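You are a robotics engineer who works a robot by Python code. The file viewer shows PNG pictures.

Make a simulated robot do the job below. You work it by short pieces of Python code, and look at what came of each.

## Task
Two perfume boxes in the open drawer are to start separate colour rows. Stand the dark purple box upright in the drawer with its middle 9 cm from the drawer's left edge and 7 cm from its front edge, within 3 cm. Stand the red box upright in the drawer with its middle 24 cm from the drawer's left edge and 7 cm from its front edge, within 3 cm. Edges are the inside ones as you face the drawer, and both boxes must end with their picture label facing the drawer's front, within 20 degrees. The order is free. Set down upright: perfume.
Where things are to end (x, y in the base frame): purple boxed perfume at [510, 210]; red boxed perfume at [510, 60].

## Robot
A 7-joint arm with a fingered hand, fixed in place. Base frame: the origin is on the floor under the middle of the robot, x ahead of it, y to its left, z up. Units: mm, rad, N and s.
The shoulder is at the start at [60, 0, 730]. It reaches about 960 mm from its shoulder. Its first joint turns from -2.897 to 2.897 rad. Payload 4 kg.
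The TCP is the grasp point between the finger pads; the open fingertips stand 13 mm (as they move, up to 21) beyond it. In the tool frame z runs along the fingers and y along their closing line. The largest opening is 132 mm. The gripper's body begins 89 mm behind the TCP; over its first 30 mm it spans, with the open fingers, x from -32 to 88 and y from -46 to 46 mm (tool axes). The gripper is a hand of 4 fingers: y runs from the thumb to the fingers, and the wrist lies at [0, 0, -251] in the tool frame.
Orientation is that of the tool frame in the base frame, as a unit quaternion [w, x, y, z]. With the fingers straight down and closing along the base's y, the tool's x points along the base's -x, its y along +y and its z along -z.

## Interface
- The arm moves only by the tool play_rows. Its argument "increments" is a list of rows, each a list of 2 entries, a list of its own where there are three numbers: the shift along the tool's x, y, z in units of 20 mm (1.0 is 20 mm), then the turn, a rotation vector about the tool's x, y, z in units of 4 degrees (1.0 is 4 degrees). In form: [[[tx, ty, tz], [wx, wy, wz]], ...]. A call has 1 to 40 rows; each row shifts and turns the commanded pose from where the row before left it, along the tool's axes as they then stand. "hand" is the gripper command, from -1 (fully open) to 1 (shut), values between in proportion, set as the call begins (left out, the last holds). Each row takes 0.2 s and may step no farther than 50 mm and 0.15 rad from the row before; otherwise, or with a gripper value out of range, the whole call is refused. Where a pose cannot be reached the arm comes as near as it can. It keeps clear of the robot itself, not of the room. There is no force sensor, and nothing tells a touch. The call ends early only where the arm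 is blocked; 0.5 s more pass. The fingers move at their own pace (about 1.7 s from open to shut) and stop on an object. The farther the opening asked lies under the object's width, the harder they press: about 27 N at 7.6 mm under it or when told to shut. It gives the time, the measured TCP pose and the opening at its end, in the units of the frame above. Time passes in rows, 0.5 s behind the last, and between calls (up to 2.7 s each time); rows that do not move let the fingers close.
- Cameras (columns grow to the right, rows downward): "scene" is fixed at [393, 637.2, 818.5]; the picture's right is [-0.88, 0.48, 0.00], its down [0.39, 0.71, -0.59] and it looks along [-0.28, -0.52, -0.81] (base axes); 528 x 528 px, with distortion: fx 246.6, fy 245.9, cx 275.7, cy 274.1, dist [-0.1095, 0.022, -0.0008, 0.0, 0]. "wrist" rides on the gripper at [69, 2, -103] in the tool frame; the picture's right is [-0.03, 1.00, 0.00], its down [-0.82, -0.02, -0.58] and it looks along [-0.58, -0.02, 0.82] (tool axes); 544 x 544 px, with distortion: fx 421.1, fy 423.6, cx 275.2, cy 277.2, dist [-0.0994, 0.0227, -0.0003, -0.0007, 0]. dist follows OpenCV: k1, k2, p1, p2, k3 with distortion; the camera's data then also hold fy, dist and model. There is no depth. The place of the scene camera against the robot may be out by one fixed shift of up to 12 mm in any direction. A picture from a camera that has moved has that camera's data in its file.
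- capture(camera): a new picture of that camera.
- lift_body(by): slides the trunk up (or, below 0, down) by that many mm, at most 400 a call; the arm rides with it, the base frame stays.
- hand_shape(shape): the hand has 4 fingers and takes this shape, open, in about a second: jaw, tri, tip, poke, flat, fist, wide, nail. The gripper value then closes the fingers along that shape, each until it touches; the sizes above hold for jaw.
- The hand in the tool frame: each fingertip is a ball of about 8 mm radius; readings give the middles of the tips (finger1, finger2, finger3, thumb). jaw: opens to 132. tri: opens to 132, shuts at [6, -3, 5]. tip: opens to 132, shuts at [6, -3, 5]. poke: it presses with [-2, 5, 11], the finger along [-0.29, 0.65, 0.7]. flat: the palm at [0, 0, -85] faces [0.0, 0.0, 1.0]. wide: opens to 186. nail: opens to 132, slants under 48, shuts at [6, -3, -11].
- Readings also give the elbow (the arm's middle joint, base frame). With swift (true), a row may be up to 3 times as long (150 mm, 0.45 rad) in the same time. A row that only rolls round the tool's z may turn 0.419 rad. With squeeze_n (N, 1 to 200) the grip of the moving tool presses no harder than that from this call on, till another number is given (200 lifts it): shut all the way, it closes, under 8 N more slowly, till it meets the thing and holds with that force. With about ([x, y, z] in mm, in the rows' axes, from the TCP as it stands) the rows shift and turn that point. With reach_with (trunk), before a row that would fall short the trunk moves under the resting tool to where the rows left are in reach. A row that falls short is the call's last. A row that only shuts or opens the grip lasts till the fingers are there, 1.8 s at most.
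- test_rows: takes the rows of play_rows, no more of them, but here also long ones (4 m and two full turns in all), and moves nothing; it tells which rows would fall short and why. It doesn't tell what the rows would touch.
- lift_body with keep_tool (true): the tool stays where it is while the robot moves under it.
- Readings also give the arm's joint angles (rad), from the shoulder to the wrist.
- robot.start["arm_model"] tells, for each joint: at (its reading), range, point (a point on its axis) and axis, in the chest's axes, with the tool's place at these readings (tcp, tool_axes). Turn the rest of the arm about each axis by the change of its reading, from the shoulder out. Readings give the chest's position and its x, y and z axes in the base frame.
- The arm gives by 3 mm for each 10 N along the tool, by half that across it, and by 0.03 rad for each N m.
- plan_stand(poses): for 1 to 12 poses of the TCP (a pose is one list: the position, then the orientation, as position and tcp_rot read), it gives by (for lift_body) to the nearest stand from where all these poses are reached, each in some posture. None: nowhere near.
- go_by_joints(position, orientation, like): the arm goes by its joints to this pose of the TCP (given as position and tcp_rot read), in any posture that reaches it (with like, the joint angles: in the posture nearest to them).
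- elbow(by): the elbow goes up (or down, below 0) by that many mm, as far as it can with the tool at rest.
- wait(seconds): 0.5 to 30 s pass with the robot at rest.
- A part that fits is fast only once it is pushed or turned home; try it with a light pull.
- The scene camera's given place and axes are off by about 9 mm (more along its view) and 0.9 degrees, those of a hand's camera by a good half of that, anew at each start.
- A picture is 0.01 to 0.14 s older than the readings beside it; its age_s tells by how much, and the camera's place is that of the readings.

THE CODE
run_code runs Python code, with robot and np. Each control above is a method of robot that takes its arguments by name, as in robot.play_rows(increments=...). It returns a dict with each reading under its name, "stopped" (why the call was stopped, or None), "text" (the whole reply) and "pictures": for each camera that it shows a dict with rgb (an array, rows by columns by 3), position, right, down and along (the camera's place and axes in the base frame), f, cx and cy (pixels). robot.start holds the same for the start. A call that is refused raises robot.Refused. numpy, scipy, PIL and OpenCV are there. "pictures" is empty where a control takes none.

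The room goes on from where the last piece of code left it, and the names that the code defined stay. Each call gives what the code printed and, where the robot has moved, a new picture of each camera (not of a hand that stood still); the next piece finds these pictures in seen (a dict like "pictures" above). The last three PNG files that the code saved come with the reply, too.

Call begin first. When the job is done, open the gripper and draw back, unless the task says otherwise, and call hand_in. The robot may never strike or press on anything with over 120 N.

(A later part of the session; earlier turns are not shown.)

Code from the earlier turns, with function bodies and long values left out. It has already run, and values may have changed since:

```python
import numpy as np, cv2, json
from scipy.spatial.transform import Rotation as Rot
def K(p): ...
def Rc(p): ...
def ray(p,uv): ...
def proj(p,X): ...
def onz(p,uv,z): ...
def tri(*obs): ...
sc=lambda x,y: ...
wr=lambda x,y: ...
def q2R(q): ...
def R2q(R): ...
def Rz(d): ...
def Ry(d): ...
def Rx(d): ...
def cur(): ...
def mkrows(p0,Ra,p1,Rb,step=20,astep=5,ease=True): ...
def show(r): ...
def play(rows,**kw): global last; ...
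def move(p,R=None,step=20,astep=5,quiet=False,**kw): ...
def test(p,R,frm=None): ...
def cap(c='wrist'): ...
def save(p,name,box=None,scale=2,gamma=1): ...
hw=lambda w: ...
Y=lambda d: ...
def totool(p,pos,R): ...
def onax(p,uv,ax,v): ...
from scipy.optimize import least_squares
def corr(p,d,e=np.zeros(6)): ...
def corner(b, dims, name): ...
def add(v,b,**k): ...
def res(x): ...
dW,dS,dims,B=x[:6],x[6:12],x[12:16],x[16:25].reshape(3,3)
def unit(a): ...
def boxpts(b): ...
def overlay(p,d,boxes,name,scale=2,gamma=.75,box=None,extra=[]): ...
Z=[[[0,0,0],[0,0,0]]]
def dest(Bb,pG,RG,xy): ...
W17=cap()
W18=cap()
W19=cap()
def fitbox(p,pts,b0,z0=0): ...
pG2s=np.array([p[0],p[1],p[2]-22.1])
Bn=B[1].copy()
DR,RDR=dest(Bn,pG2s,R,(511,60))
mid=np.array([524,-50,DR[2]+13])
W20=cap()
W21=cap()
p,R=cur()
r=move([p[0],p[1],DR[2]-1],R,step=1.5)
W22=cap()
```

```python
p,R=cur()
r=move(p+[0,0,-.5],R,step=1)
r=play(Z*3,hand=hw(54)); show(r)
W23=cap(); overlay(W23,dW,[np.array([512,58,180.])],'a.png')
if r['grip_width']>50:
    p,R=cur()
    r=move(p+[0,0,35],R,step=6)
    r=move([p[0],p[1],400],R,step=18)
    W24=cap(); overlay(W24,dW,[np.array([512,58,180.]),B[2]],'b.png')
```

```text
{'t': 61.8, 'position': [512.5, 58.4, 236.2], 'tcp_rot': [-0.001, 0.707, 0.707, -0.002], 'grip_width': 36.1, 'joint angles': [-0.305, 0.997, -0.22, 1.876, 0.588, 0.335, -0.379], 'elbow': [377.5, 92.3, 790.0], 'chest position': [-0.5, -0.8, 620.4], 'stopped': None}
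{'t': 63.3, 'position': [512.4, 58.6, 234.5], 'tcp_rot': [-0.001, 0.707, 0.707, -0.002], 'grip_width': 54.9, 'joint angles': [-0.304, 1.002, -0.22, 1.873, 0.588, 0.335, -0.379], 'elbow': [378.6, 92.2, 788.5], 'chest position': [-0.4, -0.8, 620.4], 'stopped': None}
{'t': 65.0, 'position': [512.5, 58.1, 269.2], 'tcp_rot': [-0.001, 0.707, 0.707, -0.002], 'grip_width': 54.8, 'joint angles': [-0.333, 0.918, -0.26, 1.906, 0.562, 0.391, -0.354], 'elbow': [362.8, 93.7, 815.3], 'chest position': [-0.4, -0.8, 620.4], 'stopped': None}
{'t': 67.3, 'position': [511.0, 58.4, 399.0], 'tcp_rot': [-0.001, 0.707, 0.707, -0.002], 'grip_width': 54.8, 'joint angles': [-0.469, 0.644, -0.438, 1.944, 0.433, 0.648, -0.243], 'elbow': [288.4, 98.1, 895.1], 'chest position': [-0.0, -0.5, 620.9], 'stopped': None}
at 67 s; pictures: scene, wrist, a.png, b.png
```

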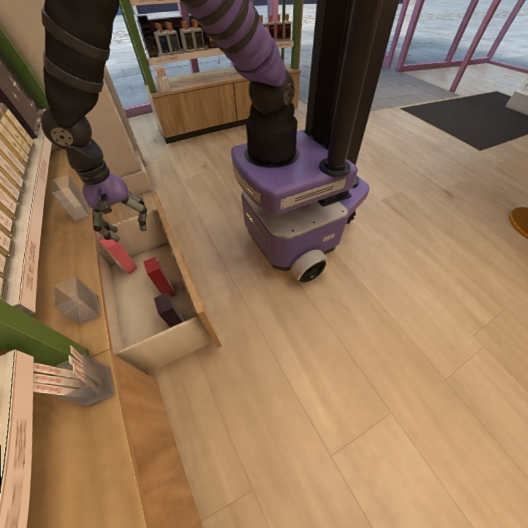

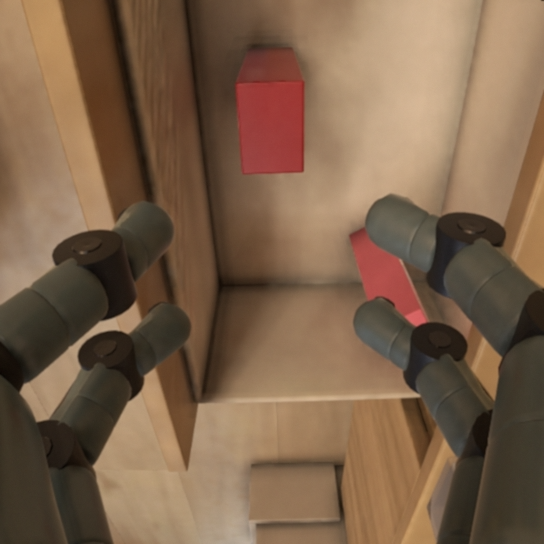

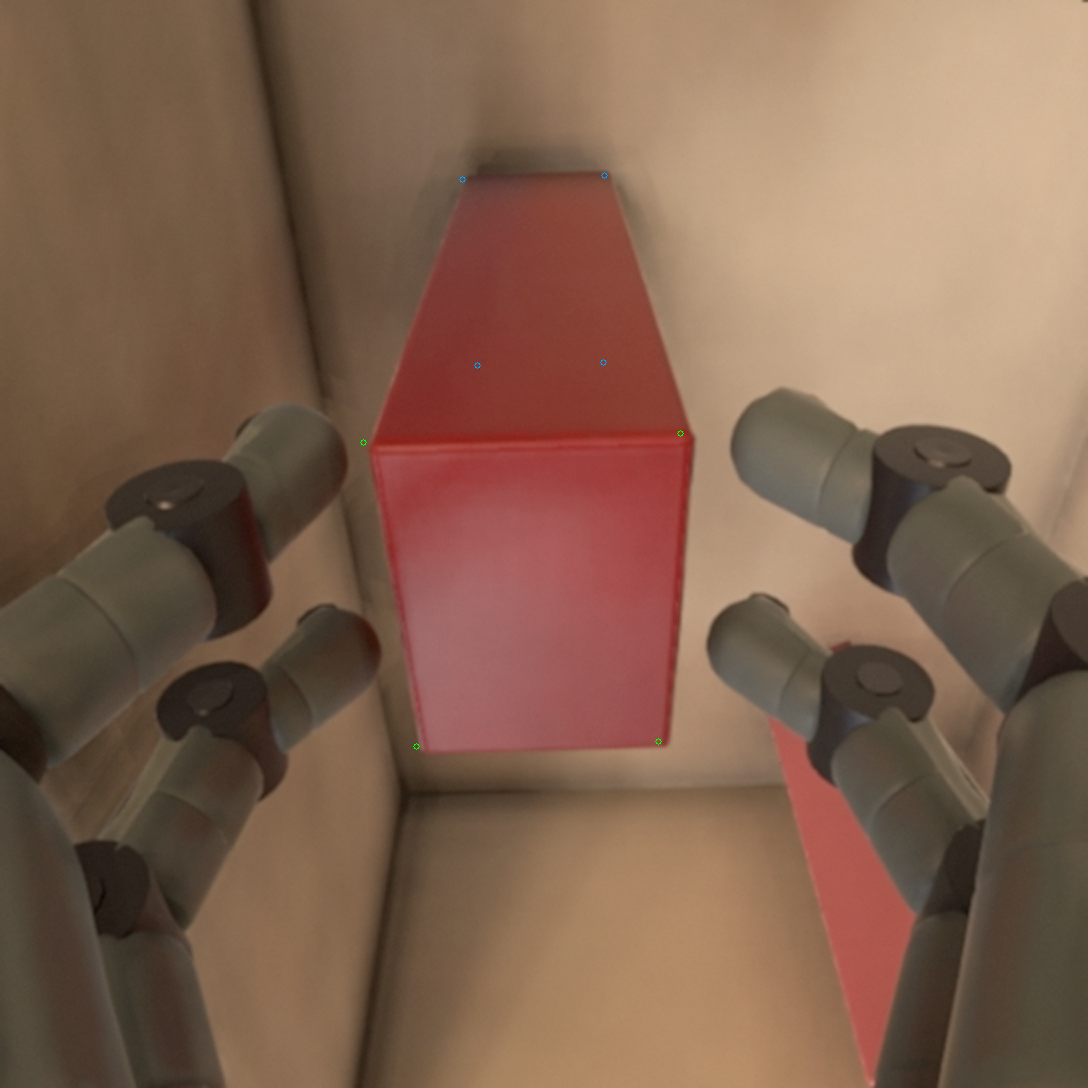

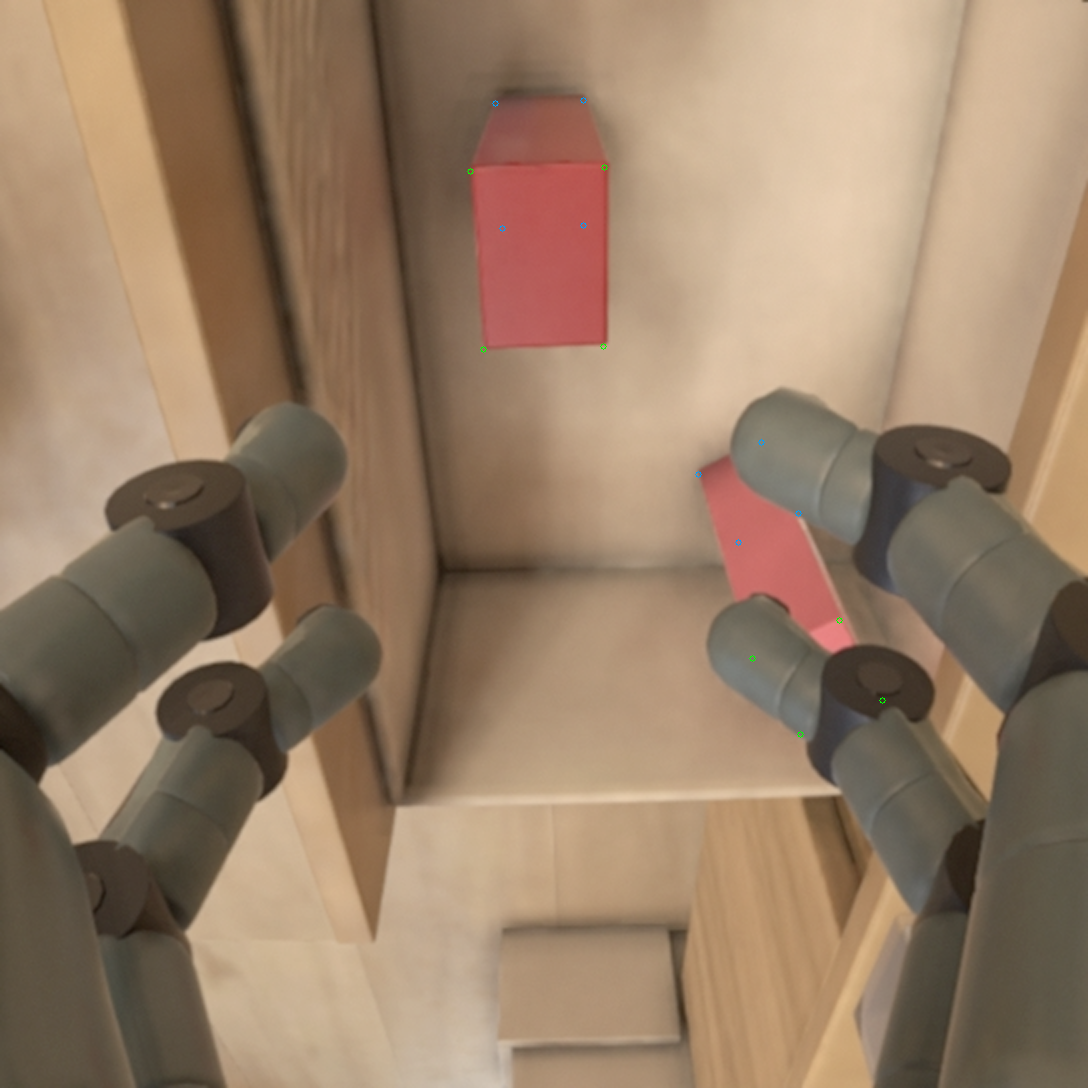

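```python
F=[np.array([512,208,180.]),np.array([512.5,59,180.])]
r=move([555,130,430],Y(-175),step=20,astep=6,hand=-1)
W25=cap(); overlay(W25,dW,[],'a.png')
r=move([520,130,440],Y(-90),step=20,astep=6)
r=move([490,130,450],Y(0),step=20,astep=6)
W26=cap(); overlay(W26,dW,F+[B[2]],'b.png')
S26=cap('scene'); overlay(S26,dS,F+[B[2]],'c.png',5,.8,(40,170,240,390))
```

```text
{'t': 71.0, 'position': [554.8, 130.3, 431.1], 'tcp_rot': [-0.003, 0.999, 0.043, 0.002], 'grip_width': 132.0, 'joint angles': [-0.812, 0.813, -0.819, 1.717, 0.724, 0.935, 1.182], 'elbow': [279.0, 188.0, 853.4], 'chest position': [-0.0, -0.5, 620.4], 'stopped': None}
{'t': 74.7, 'position': [520.6, 129.7, 440.2], 'tcp_rot': [0.001, 0.705, 0.709, 0.0], 'grip_width': 132.0, 'joint angles': [-0.661, 0.62, -0.515, 1.845, 0.415, 0.784, -0.077], 'elbow': [262.2, 134.6, 899.3], 'chest position': [0.4, -0.0, 620.0], 'stopped': None}
{'t': 78.2, 'position': [490.6, 130.9, 451.3], 'tcp_rot': [-0.001, -0.001, 1.0, -0.001], 'grip_width': 132.0, 'joint angles': [-0.401, 0.492, -0.133, 1.943, 0.091, 0.714, -1.354], 'elbow': [249.1, 74.4, 926.1], 'chest position': [0.4, -0.1, 620.4], 'stopped': None}
at 78 s; pictures: scene, wrist, a.png, b.png, c.png
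```

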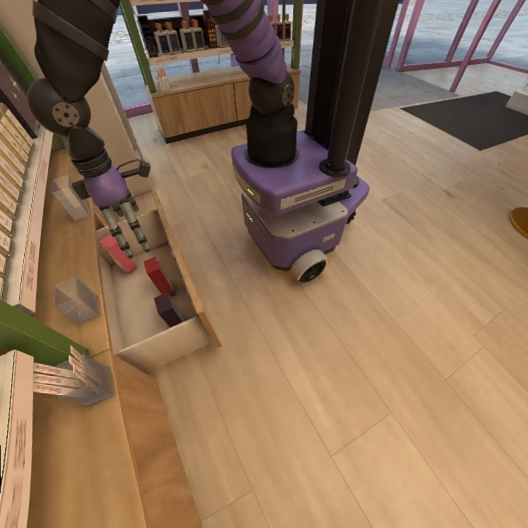

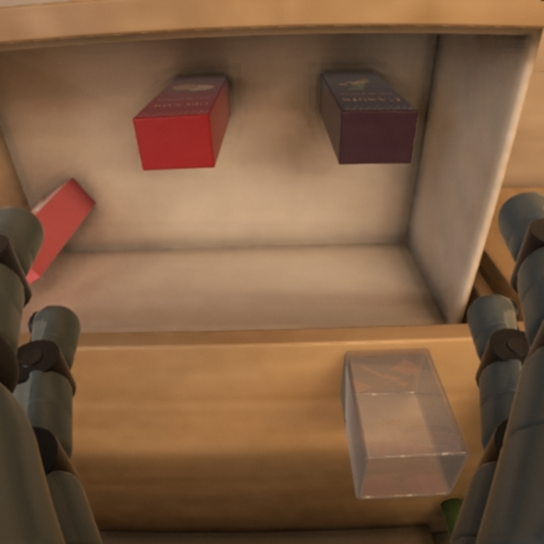

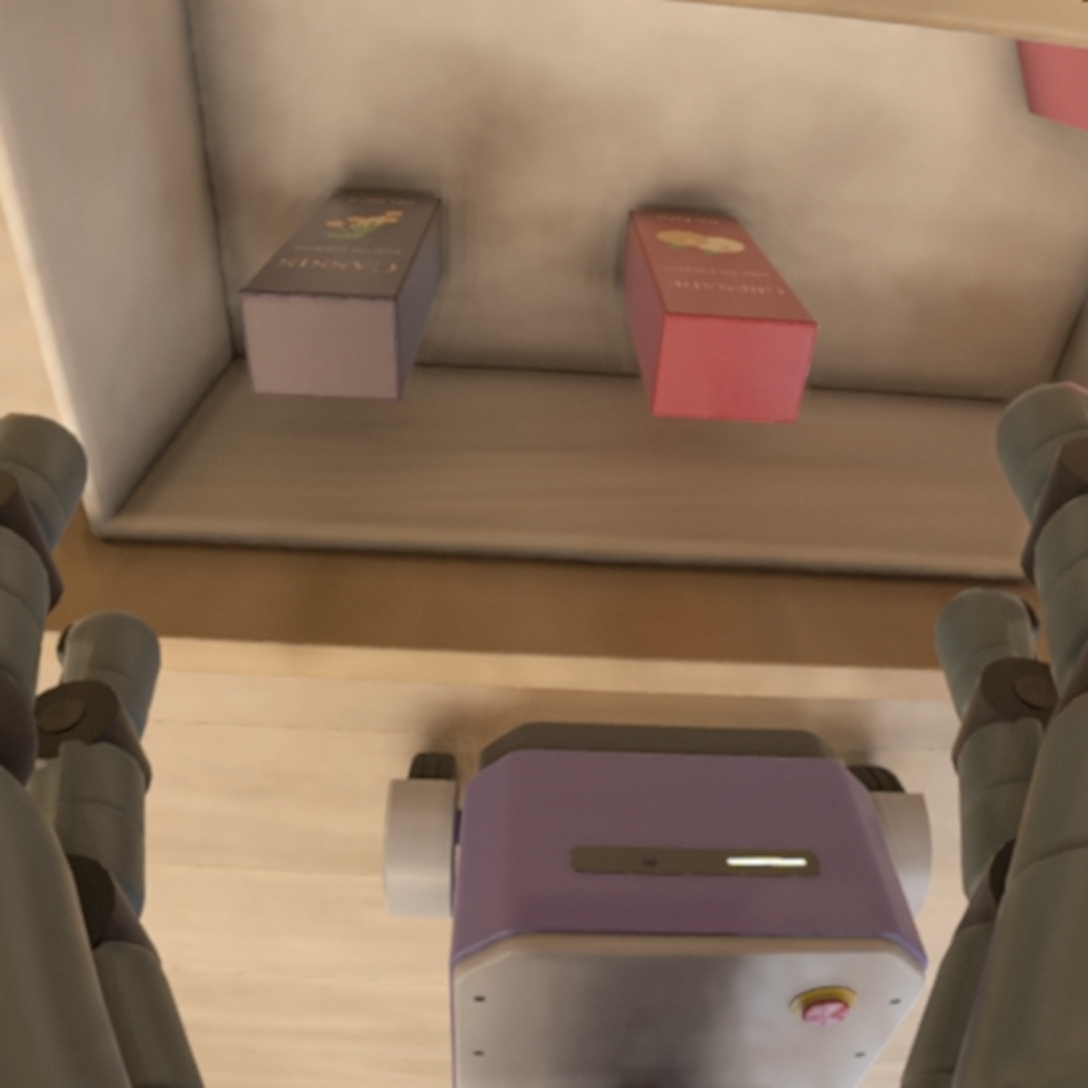

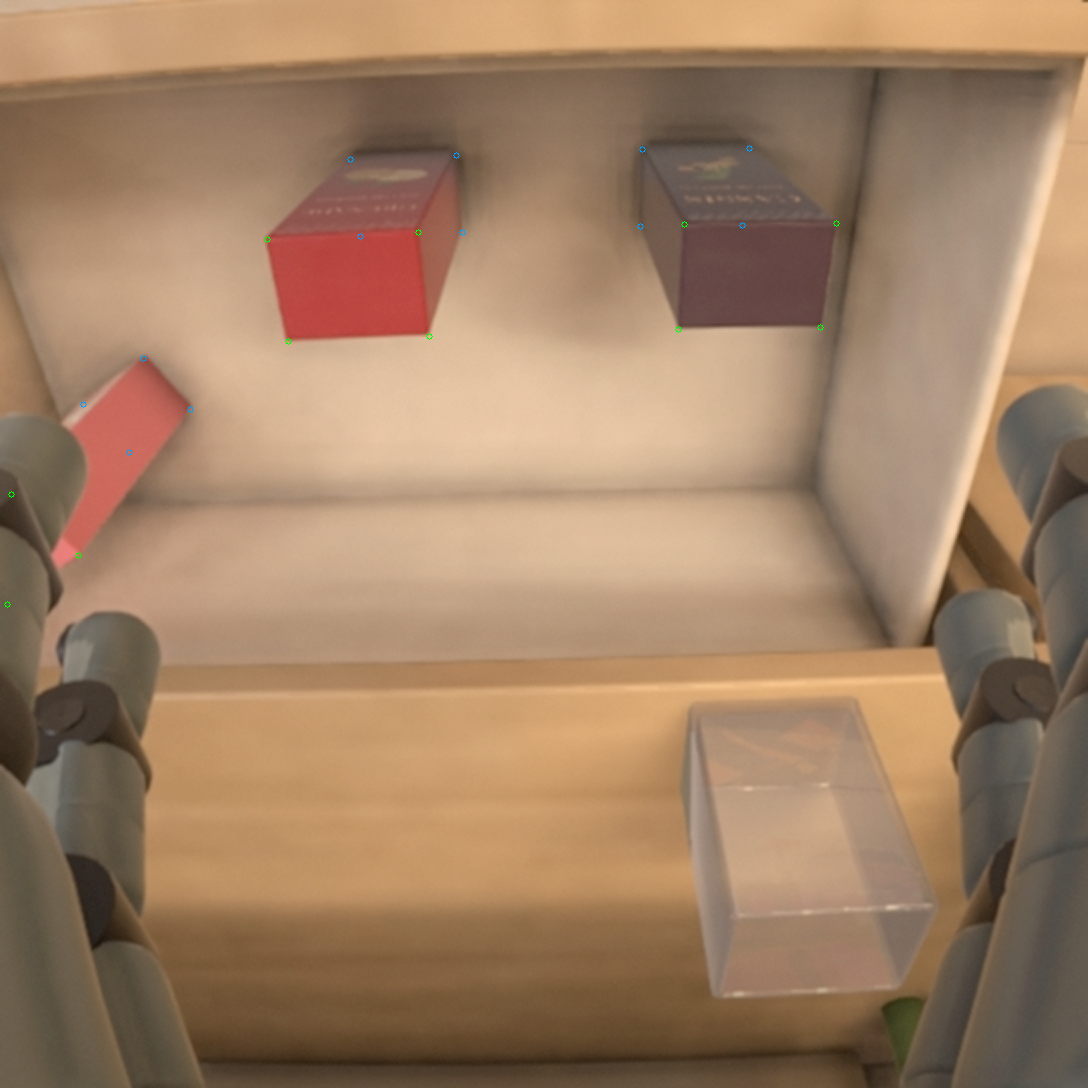

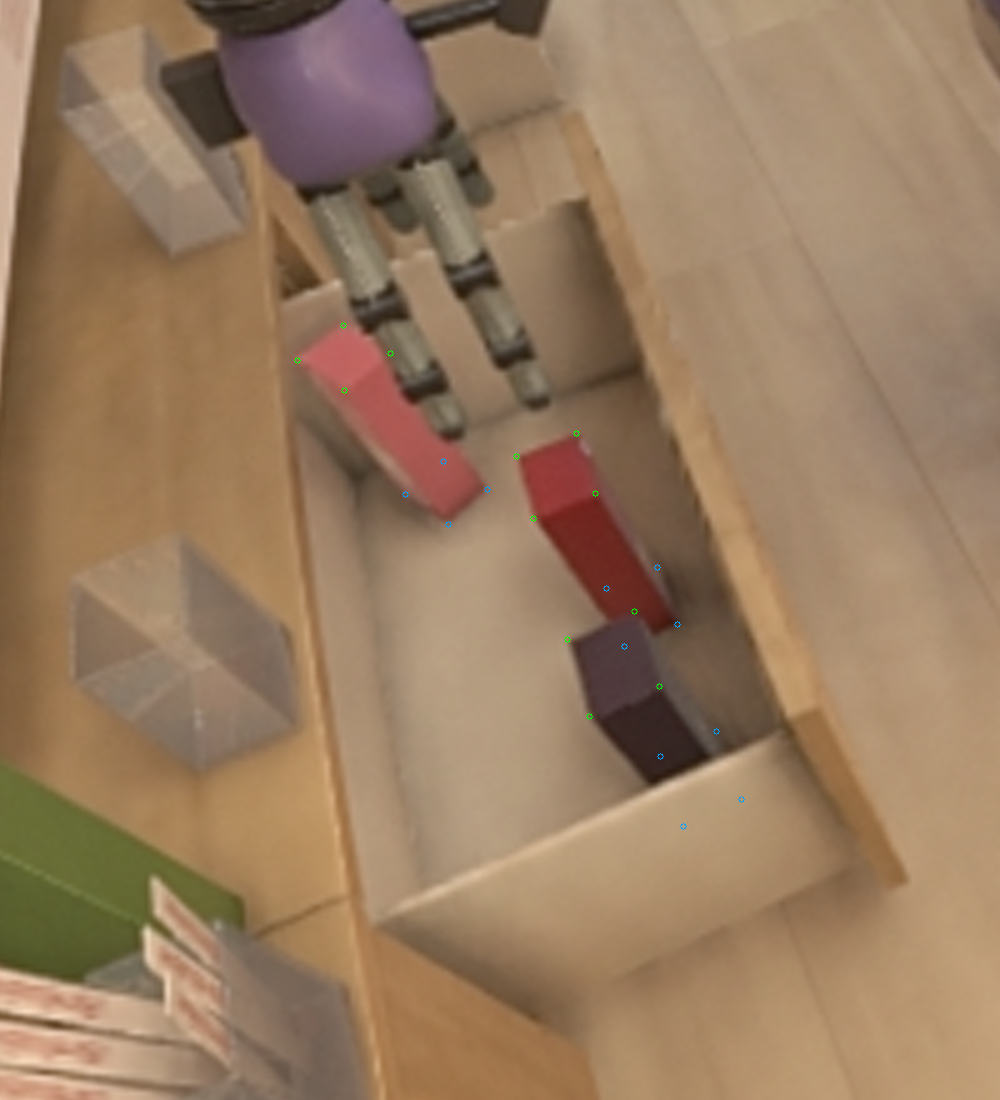

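```python
a,b=corr(W25,dW),corr(W26,dW)
def meas(prs):
    X=np.array([tri((a,wr(*u)),(b,wr(*v)))[0] for u,v in prs]) # front-right, front-left, back-left, back-right
    l=(X[1]-X[0]+X[2]-X[3]); return X.mean(0),np.degrees(np.arctan2(l[1],l[0]))-90,X[:,2]
pu=meas([((399,399),(683,222)),((254,392),(835,220)),((243,291),(820,325)),((396,296),(679,327))])
re=meas([((797,421),(268,236)),((653,415),(418,229)),((666,314),(429,333)),((817,323),(287,339))])
fl=onz(a,wr(238,355),dims[3]); fr=onz(a,wr(800,386),dims[3]); lb=onz(b,wr(818,487),dims[3])
print('corner',fl,fr,lb)
for n,m in [('purple',pu),('red',re)]:
    print(n,m,'from left',(fl[1]+lb[1])/2-m[0][1],'from front',m[0][0]-(fl[0]+fr[0])/2)
```

```text
corner [445.165 292.268  93.668] [444.498 -23.498  93.668] [694.193 300.238  93.668]
purple (array([512.175, 207.575, 241.7  ]), np.float64(0.2616227456947371), array([242. , 241.2, 242.1, 241.5])) from left 88.67791384119778 from front 67.34370376896493
red (array([512.275,  57.15 , 242.825]), np.float64(0.5698307366602648), array([242.3, 243.6, 242.9, 242.5])) from left 239.1029138411978 from front 67.44370376896495
at 78 s; pictures: none, as the robot has not moved
```

Request:
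hand_in()

```text
Handed in.
```

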